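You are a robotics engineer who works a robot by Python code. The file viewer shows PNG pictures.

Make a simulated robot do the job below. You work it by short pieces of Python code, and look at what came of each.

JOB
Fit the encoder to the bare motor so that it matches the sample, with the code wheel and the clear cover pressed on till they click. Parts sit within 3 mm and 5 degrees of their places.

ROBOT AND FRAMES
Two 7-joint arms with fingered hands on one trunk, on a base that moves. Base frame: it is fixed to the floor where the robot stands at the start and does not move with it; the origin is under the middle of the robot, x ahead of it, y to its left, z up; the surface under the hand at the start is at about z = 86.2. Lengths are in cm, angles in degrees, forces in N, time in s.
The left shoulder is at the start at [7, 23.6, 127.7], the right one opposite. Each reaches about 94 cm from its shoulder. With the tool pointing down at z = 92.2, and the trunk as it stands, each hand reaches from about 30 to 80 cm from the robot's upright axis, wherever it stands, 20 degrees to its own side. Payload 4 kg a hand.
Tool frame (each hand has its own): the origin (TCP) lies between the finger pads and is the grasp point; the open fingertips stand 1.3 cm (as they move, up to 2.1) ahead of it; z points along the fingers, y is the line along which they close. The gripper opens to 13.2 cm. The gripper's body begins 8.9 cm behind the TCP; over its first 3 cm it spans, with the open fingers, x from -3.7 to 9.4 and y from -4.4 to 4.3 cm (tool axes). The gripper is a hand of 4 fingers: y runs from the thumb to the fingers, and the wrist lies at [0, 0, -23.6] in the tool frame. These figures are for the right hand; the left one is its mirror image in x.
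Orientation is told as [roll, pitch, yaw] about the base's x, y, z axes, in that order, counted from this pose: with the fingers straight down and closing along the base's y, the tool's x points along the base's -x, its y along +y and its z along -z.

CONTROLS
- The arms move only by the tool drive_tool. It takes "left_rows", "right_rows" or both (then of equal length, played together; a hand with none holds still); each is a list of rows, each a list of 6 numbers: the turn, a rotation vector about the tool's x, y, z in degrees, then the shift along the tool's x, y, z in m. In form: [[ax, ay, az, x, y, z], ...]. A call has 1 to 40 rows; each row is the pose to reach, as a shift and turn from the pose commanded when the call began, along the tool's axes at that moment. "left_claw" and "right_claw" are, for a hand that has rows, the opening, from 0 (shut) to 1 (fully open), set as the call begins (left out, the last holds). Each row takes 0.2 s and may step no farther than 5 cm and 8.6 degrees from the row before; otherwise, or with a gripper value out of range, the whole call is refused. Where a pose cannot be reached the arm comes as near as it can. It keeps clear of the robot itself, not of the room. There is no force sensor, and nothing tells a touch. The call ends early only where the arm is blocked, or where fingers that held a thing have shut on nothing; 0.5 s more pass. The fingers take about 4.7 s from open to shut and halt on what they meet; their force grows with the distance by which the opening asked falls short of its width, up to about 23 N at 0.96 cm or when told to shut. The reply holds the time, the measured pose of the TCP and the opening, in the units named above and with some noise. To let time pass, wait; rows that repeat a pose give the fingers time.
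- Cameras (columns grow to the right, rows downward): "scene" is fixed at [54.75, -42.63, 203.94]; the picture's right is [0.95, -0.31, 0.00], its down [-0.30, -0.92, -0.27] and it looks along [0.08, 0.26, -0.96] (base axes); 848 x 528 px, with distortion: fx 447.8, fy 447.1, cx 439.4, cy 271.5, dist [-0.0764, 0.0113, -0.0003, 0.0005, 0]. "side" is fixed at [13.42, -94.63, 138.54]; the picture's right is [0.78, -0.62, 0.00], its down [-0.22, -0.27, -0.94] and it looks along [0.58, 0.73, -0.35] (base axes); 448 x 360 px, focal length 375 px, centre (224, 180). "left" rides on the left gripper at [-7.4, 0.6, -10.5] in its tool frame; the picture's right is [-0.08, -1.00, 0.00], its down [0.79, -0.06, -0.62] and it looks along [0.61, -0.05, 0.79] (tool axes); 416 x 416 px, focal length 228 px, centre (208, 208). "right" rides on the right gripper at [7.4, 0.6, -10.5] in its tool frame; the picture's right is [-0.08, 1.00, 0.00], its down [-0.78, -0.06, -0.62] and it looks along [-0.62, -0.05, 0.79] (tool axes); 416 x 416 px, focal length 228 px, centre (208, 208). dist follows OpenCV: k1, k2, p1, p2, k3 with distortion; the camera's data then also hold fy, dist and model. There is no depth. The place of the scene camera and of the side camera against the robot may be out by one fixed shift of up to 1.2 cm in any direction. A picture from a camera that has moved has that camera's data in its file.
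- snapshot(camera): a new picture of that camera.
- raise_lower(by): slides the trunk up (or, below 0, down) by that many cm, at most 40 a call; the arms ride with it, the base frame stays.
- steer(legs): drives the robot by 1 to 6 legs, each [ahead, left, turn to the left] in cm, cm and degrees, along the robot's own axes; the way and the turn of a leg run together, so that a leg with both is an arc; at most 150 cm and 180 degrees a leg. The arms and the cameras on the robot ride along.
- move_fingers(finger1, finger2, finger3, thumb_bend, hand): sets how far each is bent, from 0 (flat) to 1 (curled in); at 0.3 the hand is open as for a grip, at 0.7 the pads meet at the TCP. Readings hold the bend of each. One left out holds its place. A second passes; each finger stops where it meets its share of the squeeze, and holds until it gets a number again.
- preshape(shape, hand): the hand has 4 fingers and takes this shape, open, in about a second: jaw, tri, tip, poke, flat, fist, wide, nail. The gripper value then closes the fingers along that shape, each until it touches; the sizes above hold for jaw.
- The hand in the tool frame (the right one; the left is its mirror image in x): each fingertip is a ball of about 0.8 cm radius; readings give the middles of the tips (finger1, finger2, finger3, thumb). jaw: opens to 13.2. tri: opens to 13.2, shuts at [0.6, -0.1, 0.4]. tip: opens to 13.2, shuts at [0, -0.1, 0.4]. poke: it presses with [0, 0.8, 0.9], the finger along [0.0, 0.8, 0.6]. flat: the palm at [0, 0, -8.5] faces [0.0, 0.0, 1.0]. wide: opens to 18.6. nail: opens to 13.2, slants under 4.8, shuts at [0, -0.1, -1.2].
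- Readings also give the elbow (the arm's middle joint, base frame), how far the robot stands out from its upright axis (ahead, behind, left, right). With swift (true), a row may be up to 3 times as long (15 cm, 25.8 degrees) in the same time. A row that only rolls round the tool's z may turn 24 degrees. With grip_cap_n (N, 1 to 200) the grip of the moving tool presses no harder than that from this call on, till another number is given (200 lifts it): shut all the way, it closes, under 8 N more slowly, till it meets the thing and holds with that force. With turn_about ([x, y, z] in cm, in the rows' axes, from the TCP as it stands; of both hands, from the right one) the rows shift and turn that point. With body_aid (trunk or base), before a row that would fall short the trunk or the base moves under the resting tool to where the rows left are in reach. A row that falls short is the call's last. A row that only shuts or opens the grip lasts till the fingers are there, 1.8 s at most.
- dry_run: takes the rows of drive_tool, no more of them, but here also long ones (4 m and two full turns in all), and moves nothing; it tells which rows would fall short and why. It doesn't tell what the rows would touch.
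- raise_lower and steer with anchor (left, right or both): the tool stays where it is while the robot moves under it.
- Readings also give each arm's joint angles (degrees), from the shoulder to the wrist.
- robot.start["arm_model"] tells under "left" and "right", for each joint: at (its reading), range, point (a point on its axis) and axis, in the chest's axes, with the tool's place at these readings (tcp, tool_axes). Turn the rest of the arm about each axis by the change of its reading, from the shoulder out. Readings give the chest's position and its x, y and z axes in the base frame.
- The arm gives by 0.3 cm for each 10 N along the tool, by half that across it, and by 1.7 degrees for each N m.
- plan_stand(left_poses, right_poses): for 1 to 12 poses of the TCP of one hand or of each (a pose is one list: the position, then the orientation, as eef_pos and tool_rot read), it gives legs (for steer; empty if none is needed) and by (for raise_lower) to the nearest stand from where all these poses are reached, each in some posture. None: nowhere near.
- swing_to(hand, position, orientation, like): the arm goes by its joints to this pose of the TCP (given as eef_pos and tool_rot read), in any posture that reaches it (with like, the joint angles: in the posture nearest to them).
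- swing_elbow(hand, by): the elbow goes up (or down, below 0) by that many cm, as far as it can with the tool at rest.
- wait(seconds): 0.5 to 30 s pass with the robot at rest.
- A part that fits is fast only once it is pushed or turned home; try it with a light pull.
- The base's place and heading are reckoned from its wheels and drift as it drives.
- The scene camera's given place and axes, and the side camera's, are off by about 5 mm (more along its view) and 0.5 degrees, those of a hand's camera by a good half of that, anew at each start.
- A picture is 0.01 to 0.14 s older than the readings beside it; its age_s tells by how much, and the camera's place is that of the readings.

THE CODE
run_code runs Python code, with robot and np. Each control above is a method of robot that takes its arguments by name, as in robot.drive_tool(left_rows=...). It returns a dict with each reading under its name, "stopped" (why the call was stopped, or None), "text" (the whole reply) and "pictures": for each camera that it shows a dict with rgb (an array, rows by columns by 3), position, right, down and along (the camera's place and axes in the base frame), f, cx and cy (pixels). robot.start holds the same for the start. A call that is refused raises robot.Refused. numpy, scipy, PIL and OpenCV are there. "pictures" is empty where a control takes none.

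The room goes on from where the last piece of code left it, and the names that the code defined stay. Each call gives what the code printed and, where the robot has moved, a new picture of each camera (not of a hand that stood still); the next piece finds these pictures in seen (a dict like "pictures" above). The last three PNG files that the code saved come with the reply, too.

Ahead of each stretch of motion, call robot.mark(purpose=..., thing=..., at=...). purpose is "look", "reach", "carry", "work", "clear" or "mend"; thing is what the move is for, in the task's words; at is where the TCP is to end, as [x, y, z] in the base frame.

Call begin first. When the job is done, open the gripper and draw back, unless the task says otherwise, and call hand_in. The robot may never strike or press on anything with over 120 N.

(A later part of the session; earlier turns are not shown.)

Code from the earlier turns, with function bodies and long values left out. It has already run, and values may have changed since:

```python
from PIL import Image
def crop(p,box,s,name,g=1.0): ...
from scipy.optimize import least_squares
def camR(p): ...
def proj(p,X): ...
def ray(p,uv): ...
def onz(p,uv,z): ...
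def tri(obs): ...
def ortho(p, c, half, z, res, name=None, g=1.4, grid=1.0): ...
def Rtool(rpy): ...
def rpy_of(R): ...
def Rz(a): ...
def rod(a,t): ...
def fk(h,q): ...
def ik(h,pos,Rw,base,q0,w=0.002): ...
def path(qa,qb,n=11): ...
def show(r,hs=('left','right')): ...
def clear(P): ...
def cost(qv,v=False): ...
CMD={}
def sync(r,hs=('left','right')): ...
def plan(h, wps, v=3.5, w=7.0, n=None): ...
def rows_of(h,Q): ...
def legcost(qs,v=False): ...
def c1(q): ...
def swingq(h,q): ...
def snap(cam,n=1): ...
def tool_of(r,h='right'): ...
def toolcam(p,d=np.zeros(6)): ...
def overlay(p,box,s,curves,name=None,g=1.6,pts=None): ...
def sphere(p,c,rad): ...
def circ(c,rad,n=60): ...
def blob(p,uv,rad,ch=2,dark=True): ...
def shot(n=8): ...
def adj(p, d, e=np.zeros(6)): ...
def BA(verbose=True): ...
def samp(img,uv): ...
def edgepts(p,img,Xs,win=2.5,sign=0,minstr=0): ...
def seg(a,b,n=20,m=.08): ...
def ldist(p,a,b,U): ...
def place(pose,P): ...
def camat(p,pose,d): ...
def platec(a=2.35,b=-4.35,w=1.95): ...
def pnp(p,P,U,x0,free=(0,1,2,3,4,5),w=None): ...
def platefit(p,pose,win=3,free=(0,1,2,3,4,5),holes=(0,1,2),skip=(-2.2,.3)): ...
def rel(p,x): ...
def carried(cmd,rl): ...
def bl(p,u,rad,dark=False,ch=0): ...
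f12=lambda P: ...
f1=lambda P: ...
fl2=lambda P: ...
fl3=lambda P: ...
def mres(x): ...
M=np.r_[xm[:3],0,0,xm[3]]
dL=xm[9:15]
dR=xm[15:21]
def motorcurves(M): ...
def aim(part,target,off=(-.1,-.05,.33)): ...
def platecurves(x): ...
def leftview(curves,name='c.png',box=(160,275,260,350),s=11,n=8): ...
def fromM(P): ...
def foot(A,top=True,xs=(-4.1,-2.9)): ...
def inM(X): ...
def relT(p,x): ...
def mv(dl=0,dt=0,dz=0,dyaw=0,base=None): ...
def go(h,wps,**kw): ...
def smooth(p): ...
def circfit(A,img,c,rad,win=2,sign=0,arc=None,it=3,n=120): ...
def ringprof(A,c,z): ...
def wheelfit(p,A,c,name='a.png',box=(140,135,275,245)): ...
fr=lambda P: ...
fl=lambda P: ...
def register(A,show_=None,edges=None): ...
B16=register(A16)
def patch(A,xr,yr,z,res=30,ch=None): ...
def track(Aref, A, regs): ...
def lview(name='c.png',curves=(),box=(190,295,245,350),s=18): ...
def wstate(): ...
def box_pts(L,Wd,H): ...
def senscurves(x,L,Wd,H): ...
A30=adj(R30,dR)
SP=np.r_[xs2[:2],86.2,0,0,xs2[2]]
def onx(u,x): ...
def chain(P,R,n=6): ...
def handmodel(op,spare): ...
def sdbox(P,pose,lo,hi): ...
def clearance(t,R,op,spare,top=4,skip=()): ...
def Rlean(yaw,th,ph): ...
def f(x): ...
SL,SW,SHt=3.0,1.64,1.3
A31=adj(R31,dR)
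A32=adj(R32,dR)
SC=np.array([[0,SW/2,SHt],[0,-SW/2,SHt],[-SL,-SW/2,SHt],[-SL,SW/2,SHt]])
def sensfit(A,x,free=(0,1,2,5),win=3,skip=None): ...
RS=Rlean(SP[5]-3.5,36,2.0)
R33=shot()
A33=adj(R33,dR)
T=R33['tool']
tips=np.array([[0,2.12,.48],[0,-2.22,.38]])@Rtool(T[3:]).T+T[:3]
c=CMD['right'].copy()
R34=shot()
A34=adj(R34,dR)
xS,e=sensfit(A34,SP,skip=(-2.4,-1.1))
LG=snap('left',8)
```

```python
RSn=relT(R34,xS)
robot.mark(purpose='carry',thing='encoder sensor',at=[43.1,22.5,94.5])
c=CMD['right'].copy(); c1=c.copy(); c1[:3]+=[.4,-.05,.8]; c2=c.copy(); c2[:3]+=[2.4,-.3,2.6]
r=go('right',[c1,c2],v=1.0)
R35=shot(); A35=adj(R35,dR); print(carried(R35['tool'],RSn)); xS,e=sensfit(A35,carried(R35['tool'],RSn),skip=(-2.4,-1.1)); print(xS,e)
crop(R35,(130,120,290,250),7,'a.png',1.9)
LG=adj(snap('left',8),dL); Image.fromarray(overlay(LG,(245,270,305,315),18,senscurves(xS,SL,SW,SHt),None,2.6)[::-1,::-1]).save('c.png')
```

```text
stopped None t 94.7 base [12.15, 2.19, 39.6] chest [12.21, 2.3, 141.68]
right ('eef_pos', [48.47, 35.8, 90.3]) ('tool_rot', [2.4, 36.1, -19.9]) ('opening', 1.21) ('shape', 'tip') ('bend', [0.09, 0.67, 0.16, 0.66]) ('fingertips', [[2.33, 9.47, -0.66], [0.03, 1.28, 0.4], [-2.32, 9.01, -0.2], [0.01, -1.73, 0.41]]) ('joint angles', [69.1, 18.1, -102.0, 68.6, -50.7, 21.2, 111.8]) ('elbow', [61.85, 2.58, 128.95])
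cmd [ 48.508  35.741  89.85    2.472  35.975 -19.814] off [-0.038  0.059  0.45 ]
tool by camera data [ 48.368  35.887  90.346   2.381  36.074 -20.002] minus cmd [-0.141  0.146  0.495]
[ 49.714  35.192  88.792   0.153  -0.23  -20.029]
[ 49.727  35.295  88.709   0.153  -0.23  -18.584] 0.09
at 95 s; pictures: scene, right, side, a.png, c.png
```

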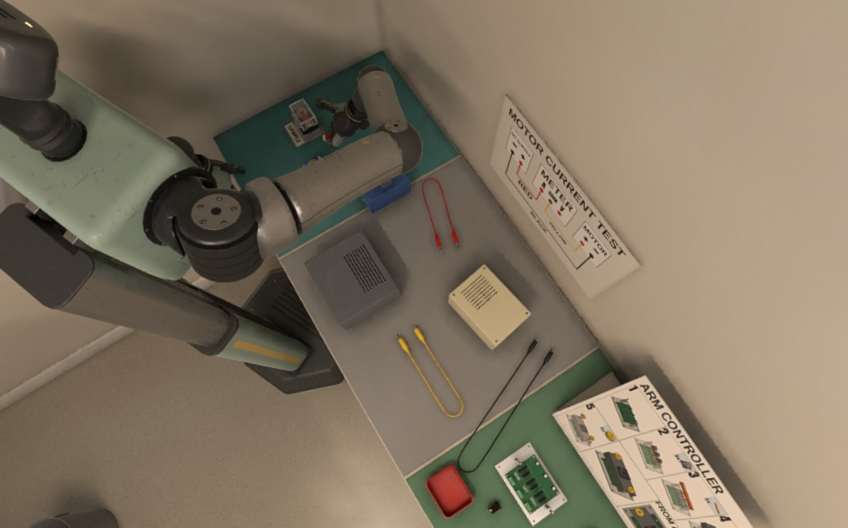

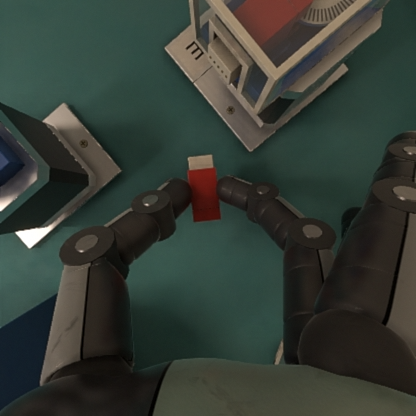

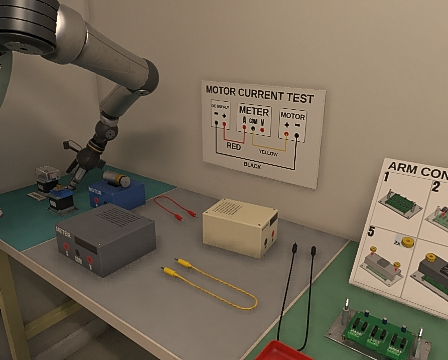

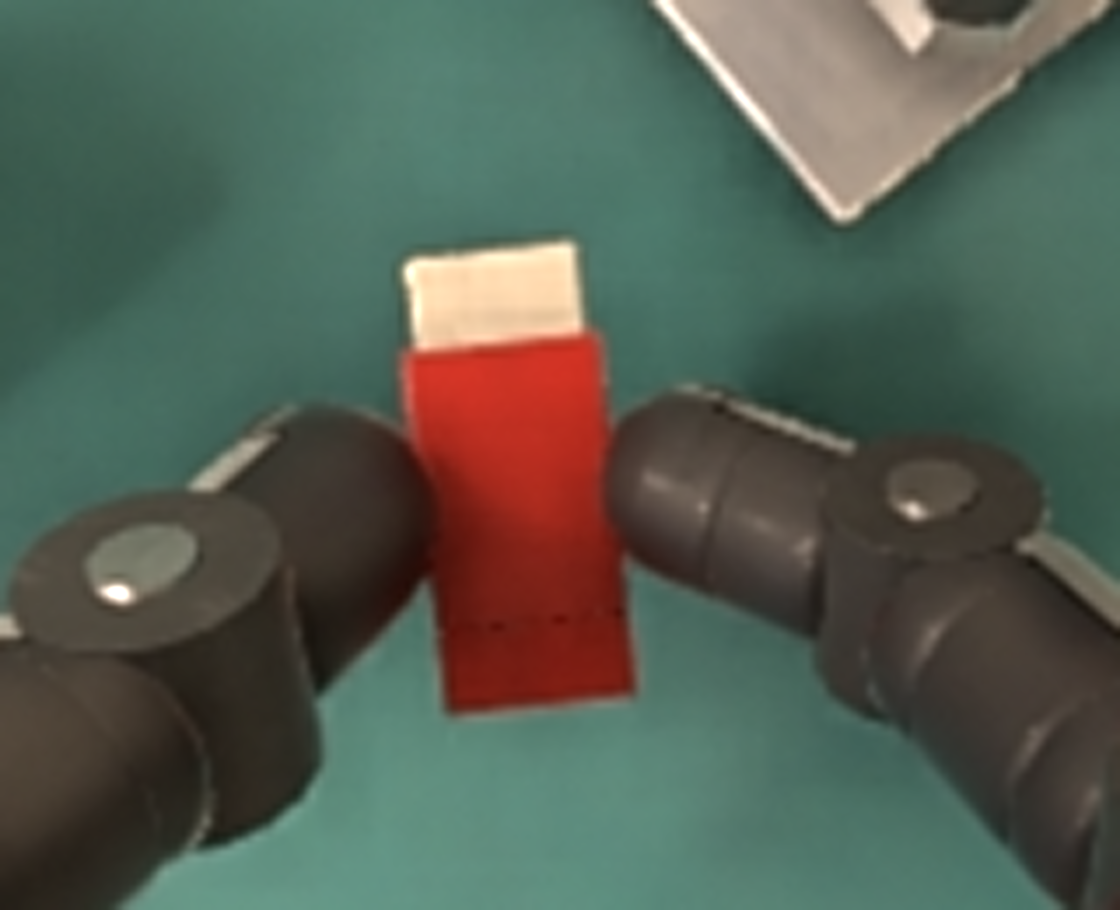

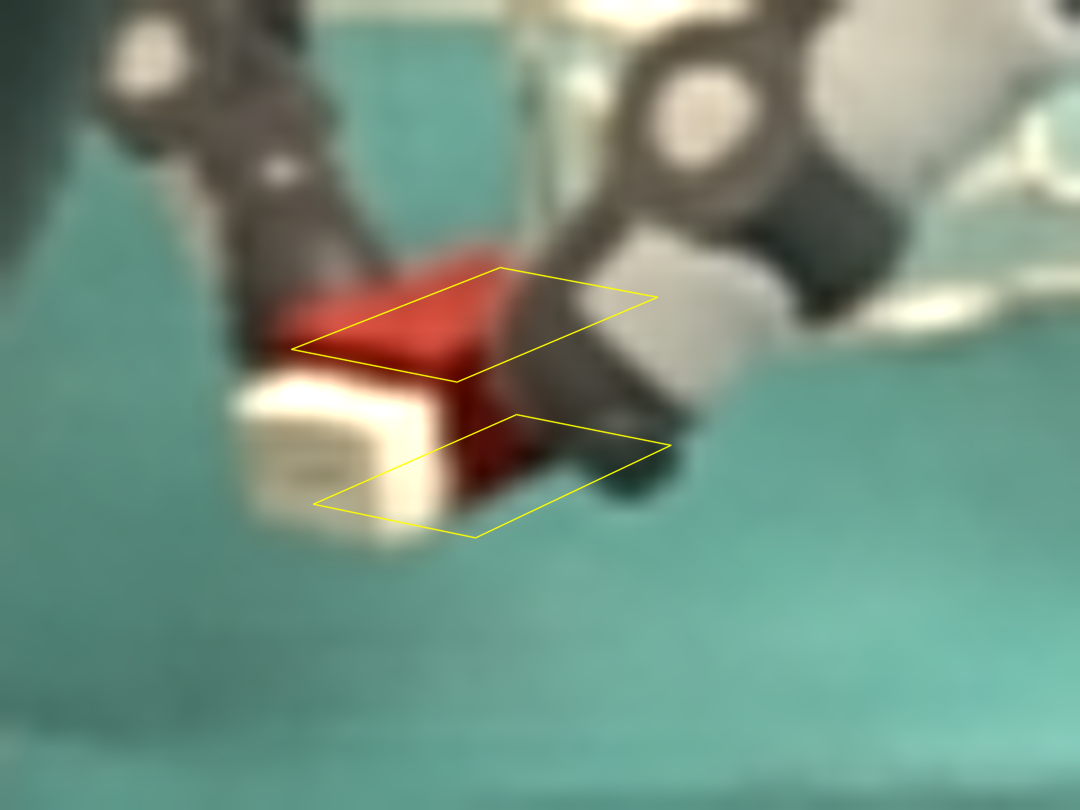

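```python
RSn=relT(R35,xS)
tgt=np.r_[fromM([-2.15,0,.82+1.6]),0,0,M[5]]
t=aim(xS,tgt,off=(-.1,.1,.48)); print(t)
c=CMD['right']
W=[np.r_[50.5,34.5,97,c[3],c[4],c[5]+5],np.r_[48.5,29,101.5,c[3],c[4],40],np.r_[44.5,23,99.5,t[3],t[4],92],t]
Q=plan('right',W,2.5,6.5)
for q in Q[::2]: print(q.round(1),clearance(q[:3]+[0,0,.45],Rtool(q[3:]),1.3,1,2))
go('right',W+[t-[0,0,1.6,0,0,0]],dry=True,v=2.5,w=6.5);
```

```text
[ 43.094  22.384  95.75    2.276  36.201 103.523]
[ 48.9  35.6  91.    2.5  36.  -19.6] [(3.02, 'f3', 'table'), (3.08, 'f1', 's.motor')]
[ 50.3  34.9  95.7   2.5  36.  -16.8] [(4.59, 'f2', 's.cover'), (4.66, 'f1', 's.cover')]
[50.3 33.3 98.9  2.5 36.  -5.6] [(5.06, 'f1', 's.cover'), (6.11, 'th', 'bluemotor')]
[ 49.9  32.1 100.2   2.5  36.    7.2] [(4.89, 'f3', 's.cover'), (5.37, 'f1', 's.cover')]
[ 49.4  30.9 101.    2.5  36.   20. ] [(4.04, 'f3', 's.cover'), (5.85, 'f3', 's.conn')]
[ 48.8  29.7 101.4   2.5  36.   32.9] [(4.38, 'f3', 's.cover'), (5.56, 'f3', 's.conn')]
[ 48.2  28.4 101.5   2.5  36.   45.7] [(5.25, 'f3', 's.cover'), (6.14, 'f3', 's.conn')]
[ 47.4  26.7 101.3   2.4  36.   58.5] [(6.06, 'th', 'bluemotor'), (6.64, 'f3', 'plate')]
[ 46.4  25.1 100.8   2.3  36.1  71.4] [(5.28, 'f3', 'plate'), (5.99, 'th', 'bluemotor')]
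[ 45.3  23.6 100.1   2.3  36.2  84.2] [(4.86, 'f3', 'plate'), (5.45, 'f2', 'plate')]
[43.9 22.7 98.3  2.3 36.2 97. ] [(3.63, 'th', 'plate'), (3.67, 'f2', 'plate')]
[ 43.1  22.4  95.7   2.3  36.2 103.5] [(1.05, 'th', 'plate'), (1.11, 'f2', 'plate')]
24 every row is in reach
right fingertips at the last pose, as now bent (base frame): [[34.1, 19.0, 96.8], [41.8, 21.9, 94.3], [33.9, 22.5, 93.7], [44.7, 22.6, 94.3]]
at 95 s; pictures: scene, side
```

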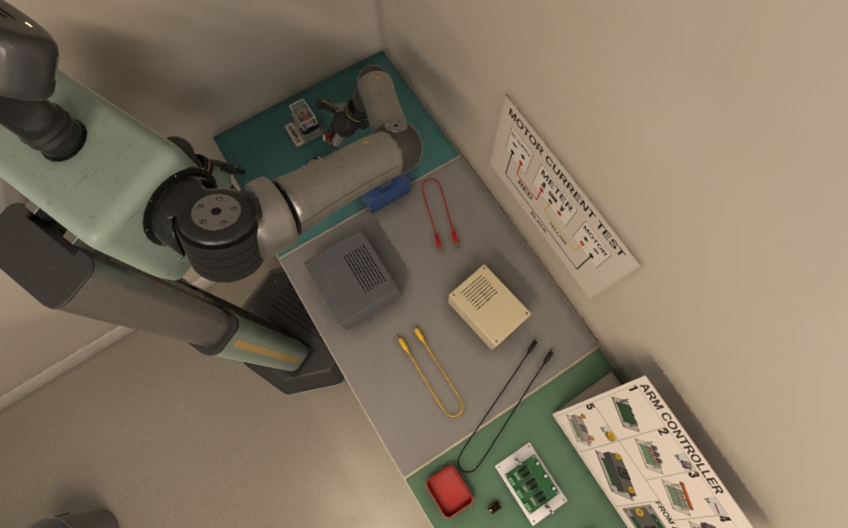

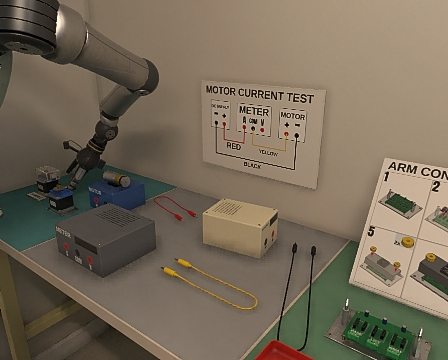

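```python
r=go('right',W,v=2.5,w=6.5)
R36=shot(); A36=adj(R36,dR); print(carried(R36['tool'],RSn)); xS,e=sensfit(A36,carried(R36['tool'],RSn),skip=(-2.4,-1.1)); print(xS,e,inM(xS[:3]))
PM=M+[0,0,.82,0,0,0]
overlay(A36,(135,135,275,305),7,senscurves(xS,SL,SW,SHt)+platecurves(PM)[:1]+[fromM(circ([0,0,1.55],1.8)),fromM(circ([0,0,2.8],.3))]+motorcurves(M)[:1],'a.png',1.9)
LG=lview(box=(160,280,245,335),s=13,curves=senscurves(xS,SL,SW,SHt)+platecurves(PM)[:1])
```

```text
stopped None t 100.5 base [12.15, 2.18, 39.6] chest [12.13, 2.32, 141.71]
right ('eef_pos', [42.91, 22.57, 96.23]) ('tool_rot', [2.3, 36.1, 103.2]) ('opening', 1.21) ('shape', 'tip') ('bend', [0.09, 0.67, 0.15, 0.66]) ('fingertips', [[2.33, 9.47, -0.66], [0.03, 1.28, 0.4], [-2.32, 9.04, -0.33], [0.01, -1.73, 0.41]]) ('joint angles', [94.7, -22.5, -138.2, 78.7, -71.9, 36.1, 29.0]) ('elbow', [46.88, 20.04, 142.06])
cmd [ 43.094  22.384  95.75    2.276  36.201 103.523] off [-0.184  0.186  0.48 ]
tool by camera data [ 42.99   22.553  96.207   2.222  36.191 103.247] minus cmd [-0.103  0.169  0.457]
[ 42.742  24.011  94.567   0.028  -0.11  104.759]
[ 42.74   24.012  94.621   0.028  -0.11  104.571] 0.06 [-2.025 -0.045  2.438]
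at 101 s; pictures: scene, right, side, a.png, c.png
```

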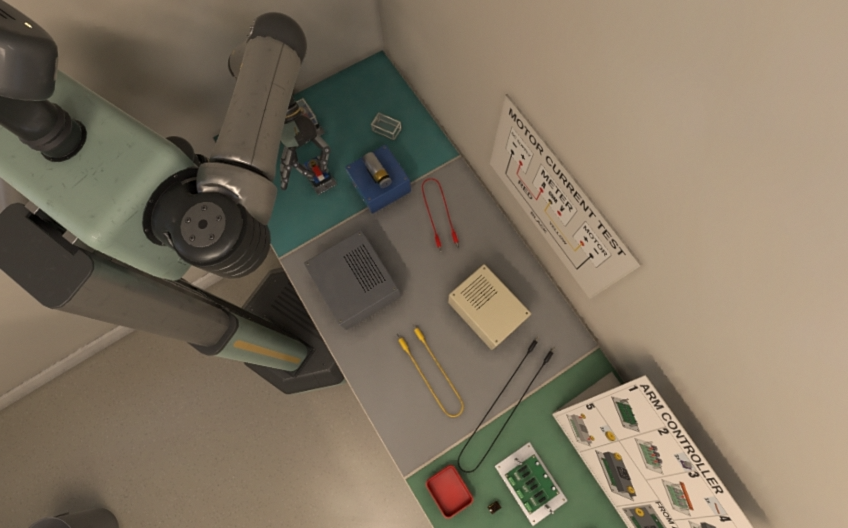

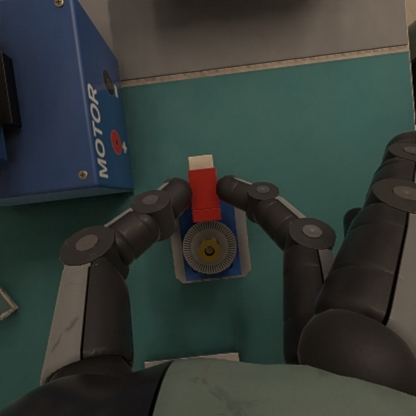

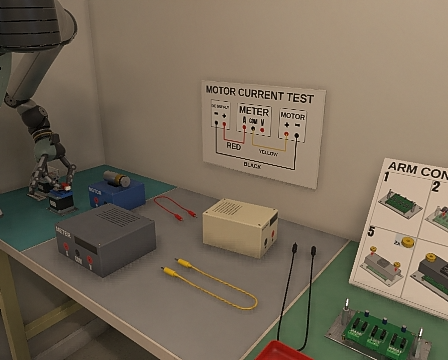

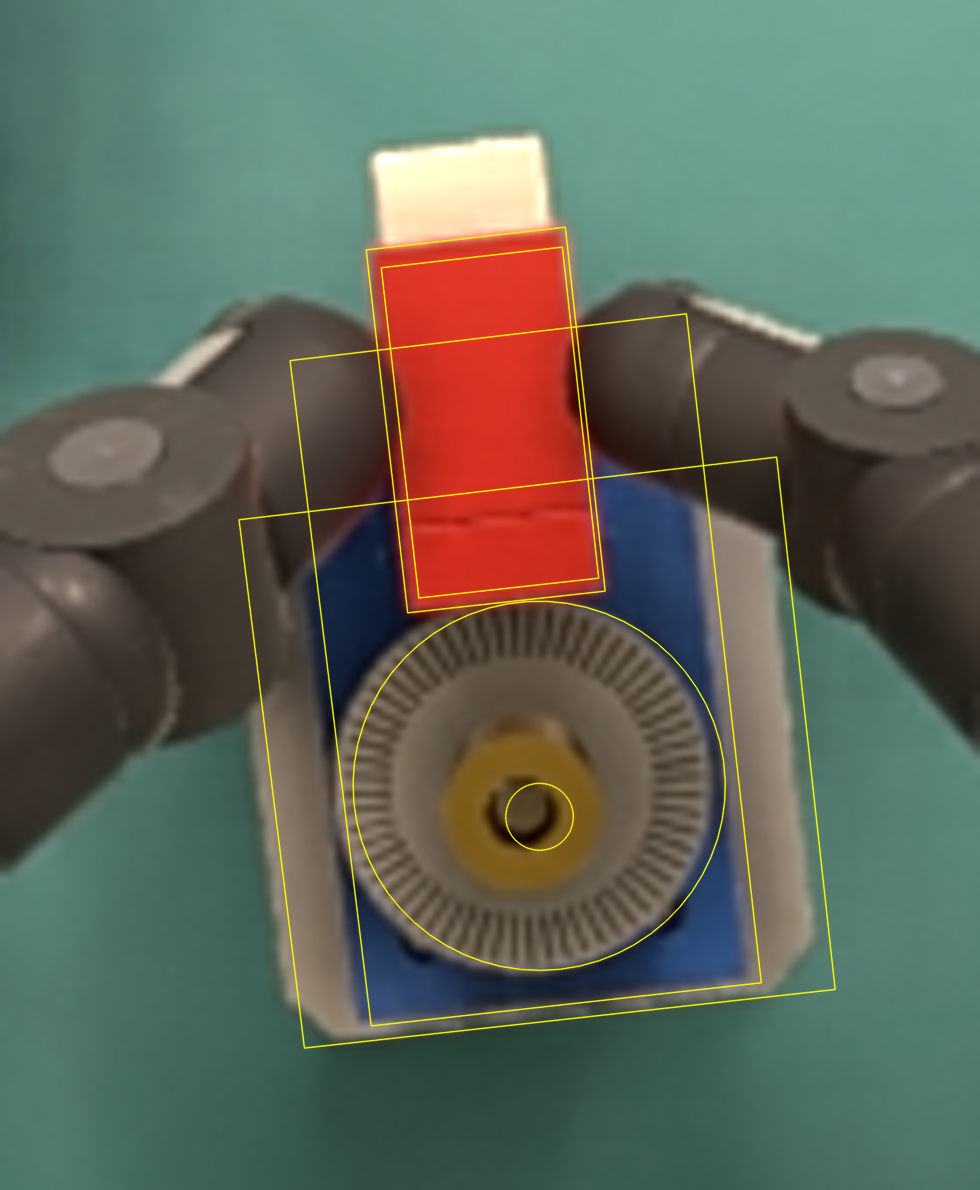

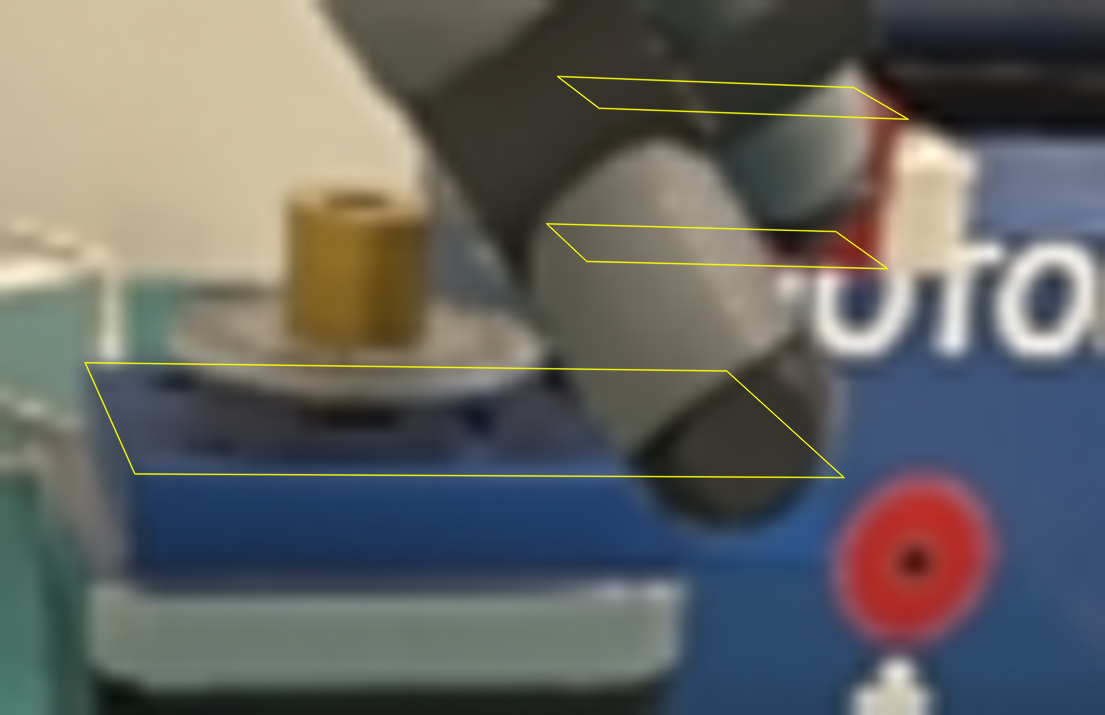

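```python
def plate_lat(A,xl=((-2.1,-1.0),(1.0,2.2)),xr=((-2.5,-.9),(.9,2.2)),far=True):
    F=A['F']; img=F[...,0]; Q={}
    for n,y,xx in(('L',-2,xl),('R',2,xr)):
        U=np.vstack([edgepts(A,img,fromM(seg([a,y,.82],[b,y,.82],20,0)),3.5,-1 if n=='R' else 1,2) if False else edgepts(A,img,fromM(seg([a,y,.82],[b,y,.82],20,0)),3.5) for a,b in xx])
        Q[n]=np.array([inM(onz(A,u,M[2]+.82)) for u in U])
    s=least_squares(lambda x:np.r_[Q['L'][:,1]-(x[0]+x[1]*Q['L'][:,0]-x[2]),Q['R'][:,1]-(x[0]+x[1]*Q['R'][:,0]+x[2])],[0,0,2],loss='soft_l1',f_scale=.01)
    return dict(y0=round(s.x[0],3),yaw=round(np.degrees(s.x[1]),2),hw=round(s.x[2],3))
print('R16',plate_lat(B16,((-2.5,2.2),),((-2.5,2.2),)))
def sstate(p):
    A=adj(p,dR); x,e=sensfit(A,carried(p['tool'],RSn),skip=(-2.4,-1.1)); pl=plate_lat(A)
    d,U=circfit(A,A['F'][...,0],fromM([0,pl['y0'],1.55]),1.8,2,arc=[(0,125)]); d=np.r_[inM(d[:3]),d[3]]
    q=inM(x[:3]); print('plate',pl,'disc',d,'sensor front',q,'yaw',round(x[5]-M[5],2),e)
    print('REL long %.3f lat(mid) %.3f dyaw %.2f gap %.2f'%(q[0]-d[0],q[1]-1.2*np.radians(x[5]-M[5])-(pl['y0']+(q[0]-1.2)*np.radians(pl['yaw'])),x[5]-M[5]-pl['yaw'],q[2]-.82))
    return A,x
_=sstate(R36)
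```

```text
R16 {'y0': np.float64(0.014), 'yaw': np.float64(0.1), 'hw': np.float64(2.0)}
plate {'y0': np.float64(-0.141), 'yaw': np.float64(-0.03), 'hw': np.float64(1.989)} disc [-0.02  -0.155  1.55   1.832] sensor front [-2.025 -0.045  2.438] yaw -0.3 0.06
REL long -2.005 lat(mid) 0.101 dyaw -0.27 gap 1.62
at 101 s; pictures: none, as the robot has not moved
```

```python
r=go('right',[mv(-.1,-.1,-.3,.3),mv(-.1,-.1,-1.1,.3)],v=.45,hold=1)
R37=shot(); A37,xS=sstate(R37)
crop(R37,(135,135,275,305),7,'a.png',2.2)
LG=lview(box=(160,280,245,335),s=13,curves=senscurves(xS,SL,SW,SHt)+platecurves(PM)[:1])
```

```text
stopped None t 101.8 base [12.15, 2.19, 39.6] chest [12.19, 2.35, 141.68]
right ('eef_pos', [42.99, 22.43, 95.26]) ('tool_rot', [2.5, 36.2, 103.8]) ('opening', 1.21) ('shape', 'tip') ('bend', [0.09, 0.67, 0.15, 0.66]) ('fingertips', [[2.33, 9.47, -0.66], [0.03, 1.28, 0.4], [-2.32, 9.04, -0.33], [0.01, -1.73, 0.41]]) ('joint angles', [91.4, -21.6, -137.0, 76.2, -75.2, 33.1, 26.4]) ('elbow', [47.45, 20.1, 140.14])
cmd [ 43.216  22.313  94.65    2.276  36.201 103.823] off [-0.226  0.117  0.61 ]
tool by camera data [ 42.978  22.409  95.127   2.343  36.331 103.701] minus cmd [-0.238  0.096  0.477]
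plate {'y0': np.float64(0.068), 'yaw': np.float64(-0.15), 'hw': np.float64(1.986)} disc [0.022 0.055 1.55  1.833] sensor front [-2.152  0.022  1.453] yaw 0.06 0.07
REL long -2.174 lat(mid) -0.056 dyaw 0.21 gap 0.63
at 102 s; pictures: scene, right, side, a.png, c.png
```

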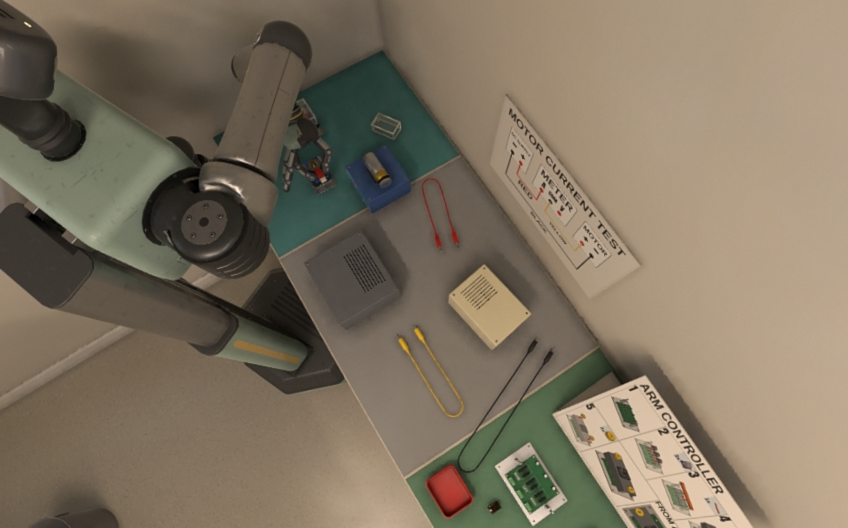

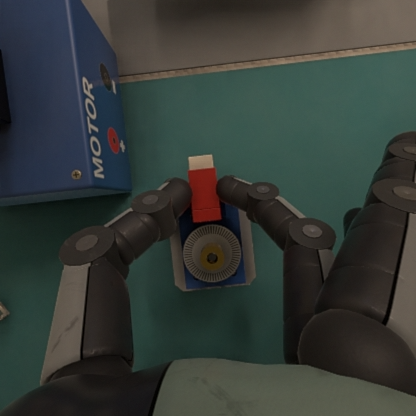

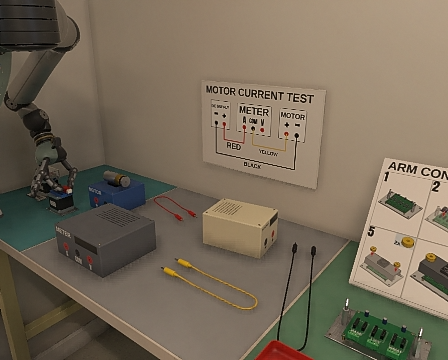

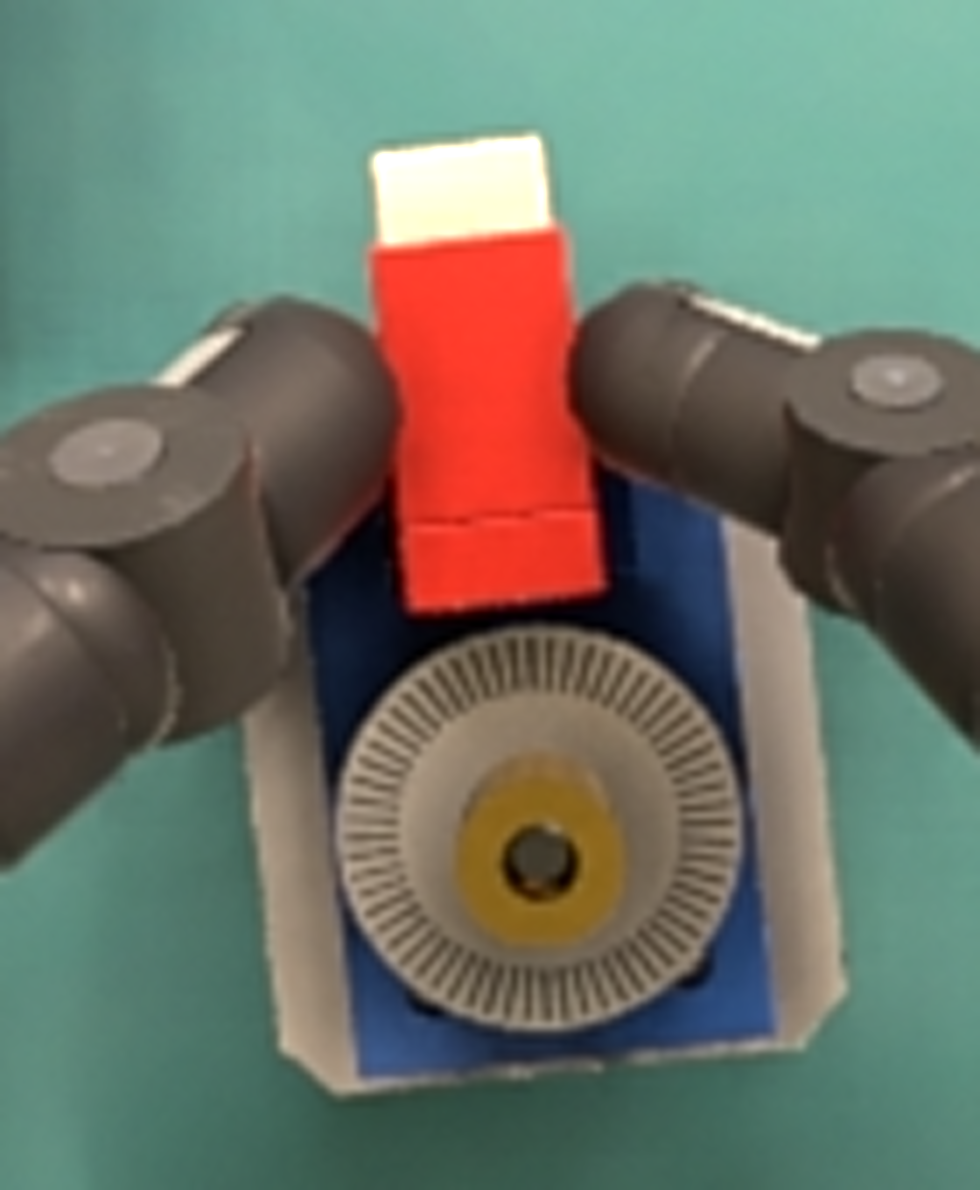

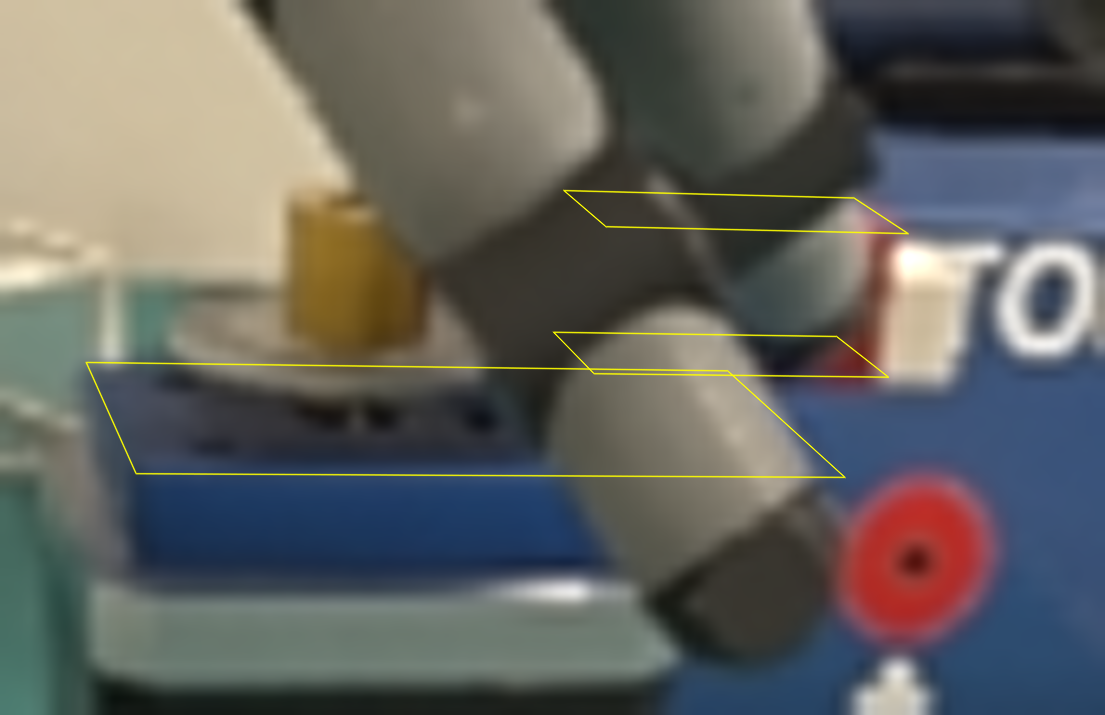

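```python
r=go('right',[mv(.03,.045,-.1,-.1),mv(.05,.045,-.47,-.1)],v=.17,hold=1)
R38=shot(); A38,xS=sstate(R38)
crop(R38,(135,135,275,305),7,'a.png',2.6)
LG=lview(box=(160,280,245,335),s=13,curves=senscurves(np.r_[fromM([-2.1,0,.82]),0,0,M[5]],SL,SW,SHt)+platecurves(PM)[:1])
```

```text
stopped None t 103.5 base [12.15, 2.18, 39.6] chest [12.17, 2.31, 141.68]
right ('eef_pos', [43.25, 22.34, 94.76]) ('tool_rot', [2.3, 36.3, 103.7]) ('opening', 1.29) ('shape', 'tip') ('bend', [0.13, 0.67, 0.25, 0.65]) ('fingertips', [[2.26, 8.94, -0.14], [0.03, 1.28, 0.4], [-2.32, 8.07, 0.23], [0.01, -1.63, 0.32]]) ('joint angles', [90.8, -21.8, -137.6, 75.4, -75.0, 33.1, 26.1]) ('elbow', [47.41, 19.85, 139.54])
cmd [ 43.16   22.35   94.18    2.276  36.201 103.723] off [ 0.09 -0.01  0.58]
tool by camera data [ 43.118  22.31   94.737   2.234  36.352 103.716] minus cmd [-0.041 -0.04   0.557]
plate {'y0': np.float64(-0.001), 'yaw': np.float64(-0.0), 'hw': np.float64(2.017)} disc [-0.057  0.028  1.55   1.834] sensor front [-2.297 -0.003  1.224] yaw 0.05 0.11
REL long -2.240 lat(mid) -0.003 dyaw 0.05 gap 0.40
at 103 s; pictures: scene, right, side, a.png, c.png
```

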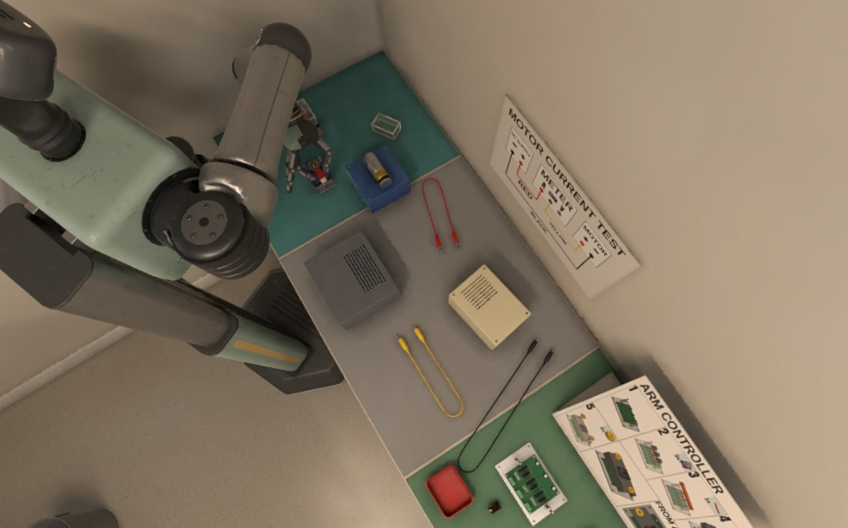

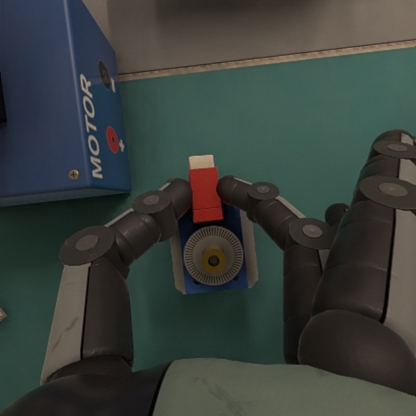

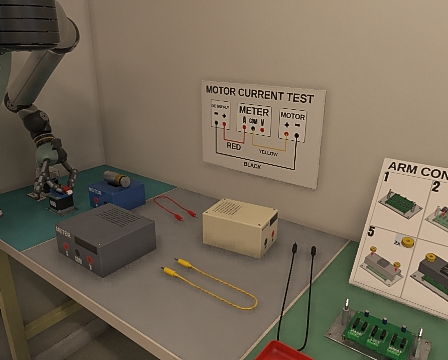

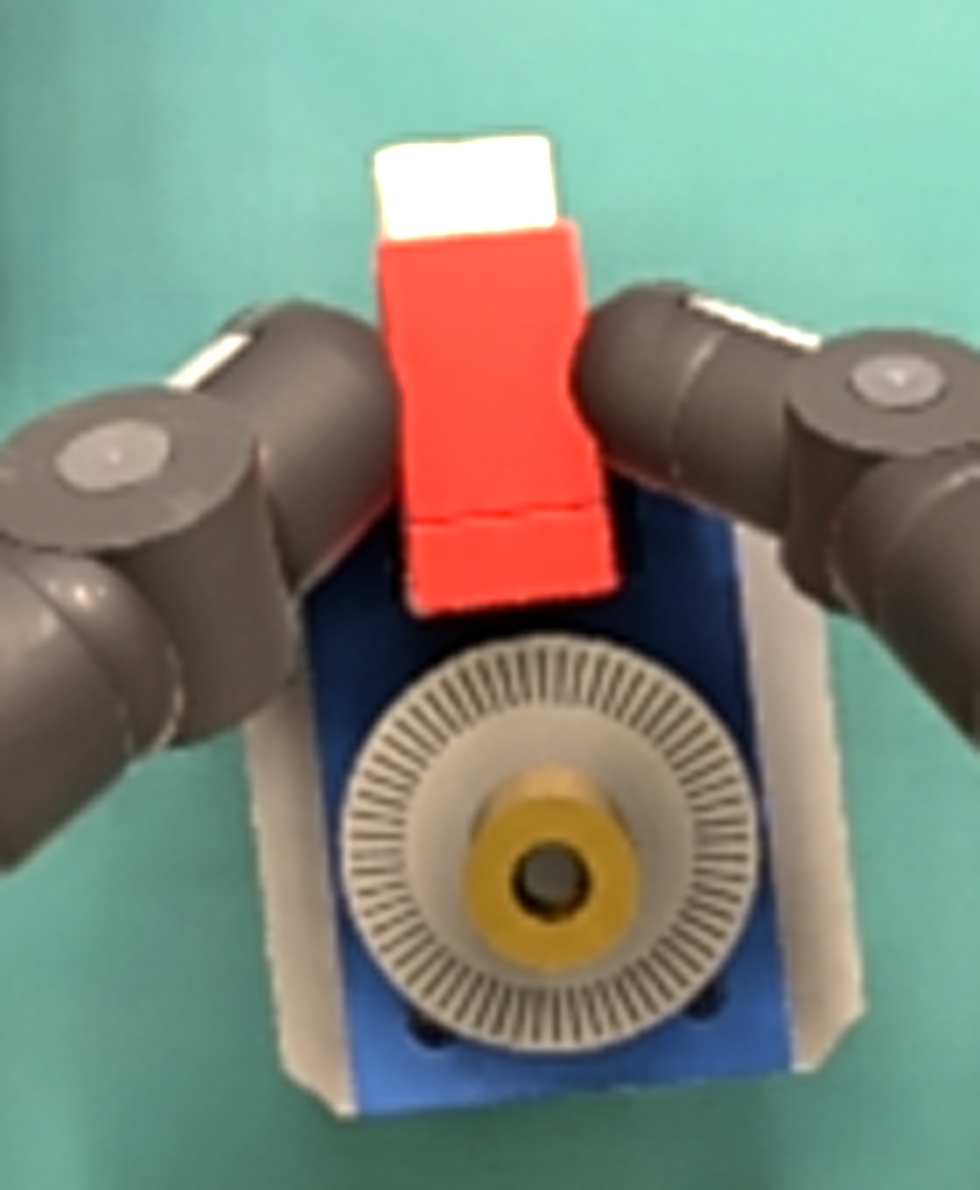

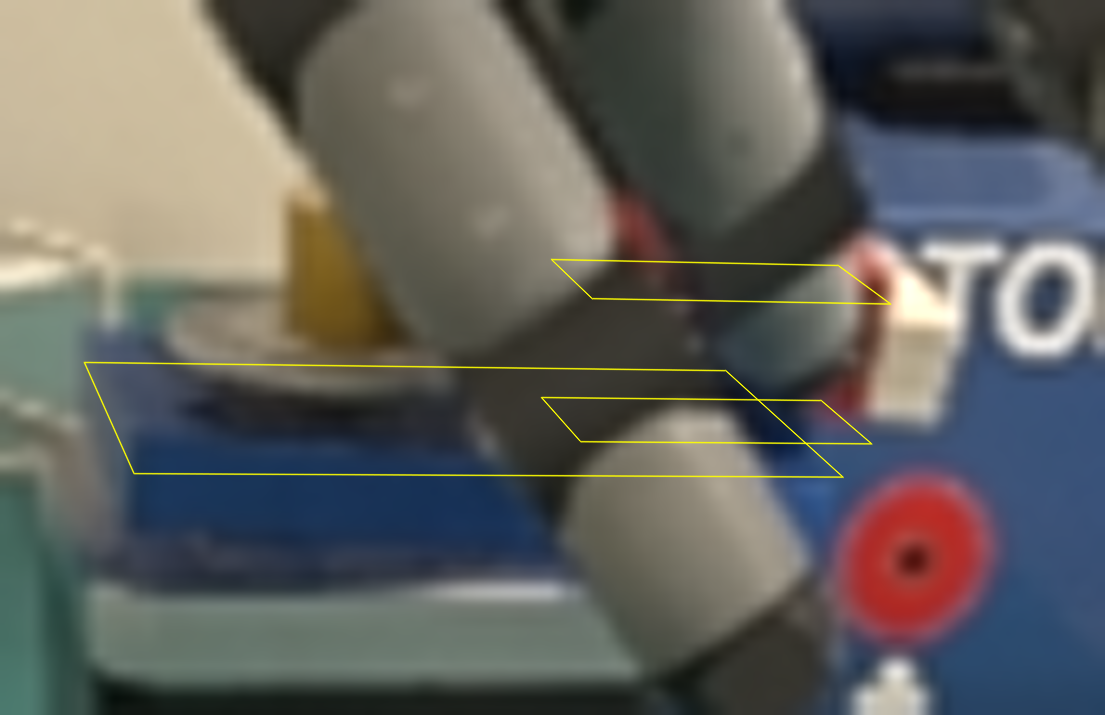

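```python
L38=LG
robot.mark(purpose='mend',thing='encoder sensor',at=[43.1,22.4,95.3])
r=go('right',[mv(0,0,.55)],v=.2,hold=1)
R39=shot(); A39,xS=sstate(R39)
a=crop(R37,(170,145,240,235),8,None,2.);b=crop(R39,(170,145,240,235),8,None,2.); Image.fromarray(np.hstack([a,b])).save('a.png')
L39=lview(box=(160,280,245,335),s=13,curves=senscurves(xS,SL,SW,SHt)+platecurves(PM)[:1])
Image.fromarray(np.hstack([crop(p,(166,296,192,326),22,None,1.5)[::-1,::-1] for p in(L38,L39)])).save('b.png')
```

```text
stopped None t 105.0 base [12.15, 2.19, 39.6] chest [12.21, 2.36, 141.68]
right ('eef_pos', [43.25, 22.5, 95.28]) ('tool_rot', [2.3, 36.2, 103.7]) ('opening', 1.21) ('shape', 'tip') ('bend', [0.1, 0.67, 0.15, 0.66]) ('fingertips', [[2.29, 9.36, -0.44], [0.03, 1.28, 0.4], [-2.28, 8.97, -0.15], [0.06, -1.7, 0.38]]) ('joint angles', [91.4, -21.5, -137.0, 76.1, -75.3, 33.2, 26.2]) ('elbow', [47.24, 20.14, 139.84])
cmd [ 43.16   22.35   94.73    2.276  36.201 103.723] off [0.09 0.15 0.55]
tool by camera data [ 43.192  22.463  95.177   2.28   36.372 103.822] minus cmd [0.032 0.114 0.447]
plate {'y0': np.float64(-0.095), 'yaw': np.float64(0.1), 'hw': np.float64(1.983)} disc [-0.025 -0.057  1.55   1.825] sensor front [-2.194 -0.238  1.579] yaw -1.45 0.11
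REL long -2.169 lat(mid) -0.107 dyaw -1.55 gap 0.76
at 105 s; pictures: scene, right, side, a.png, c.png, b.png
```

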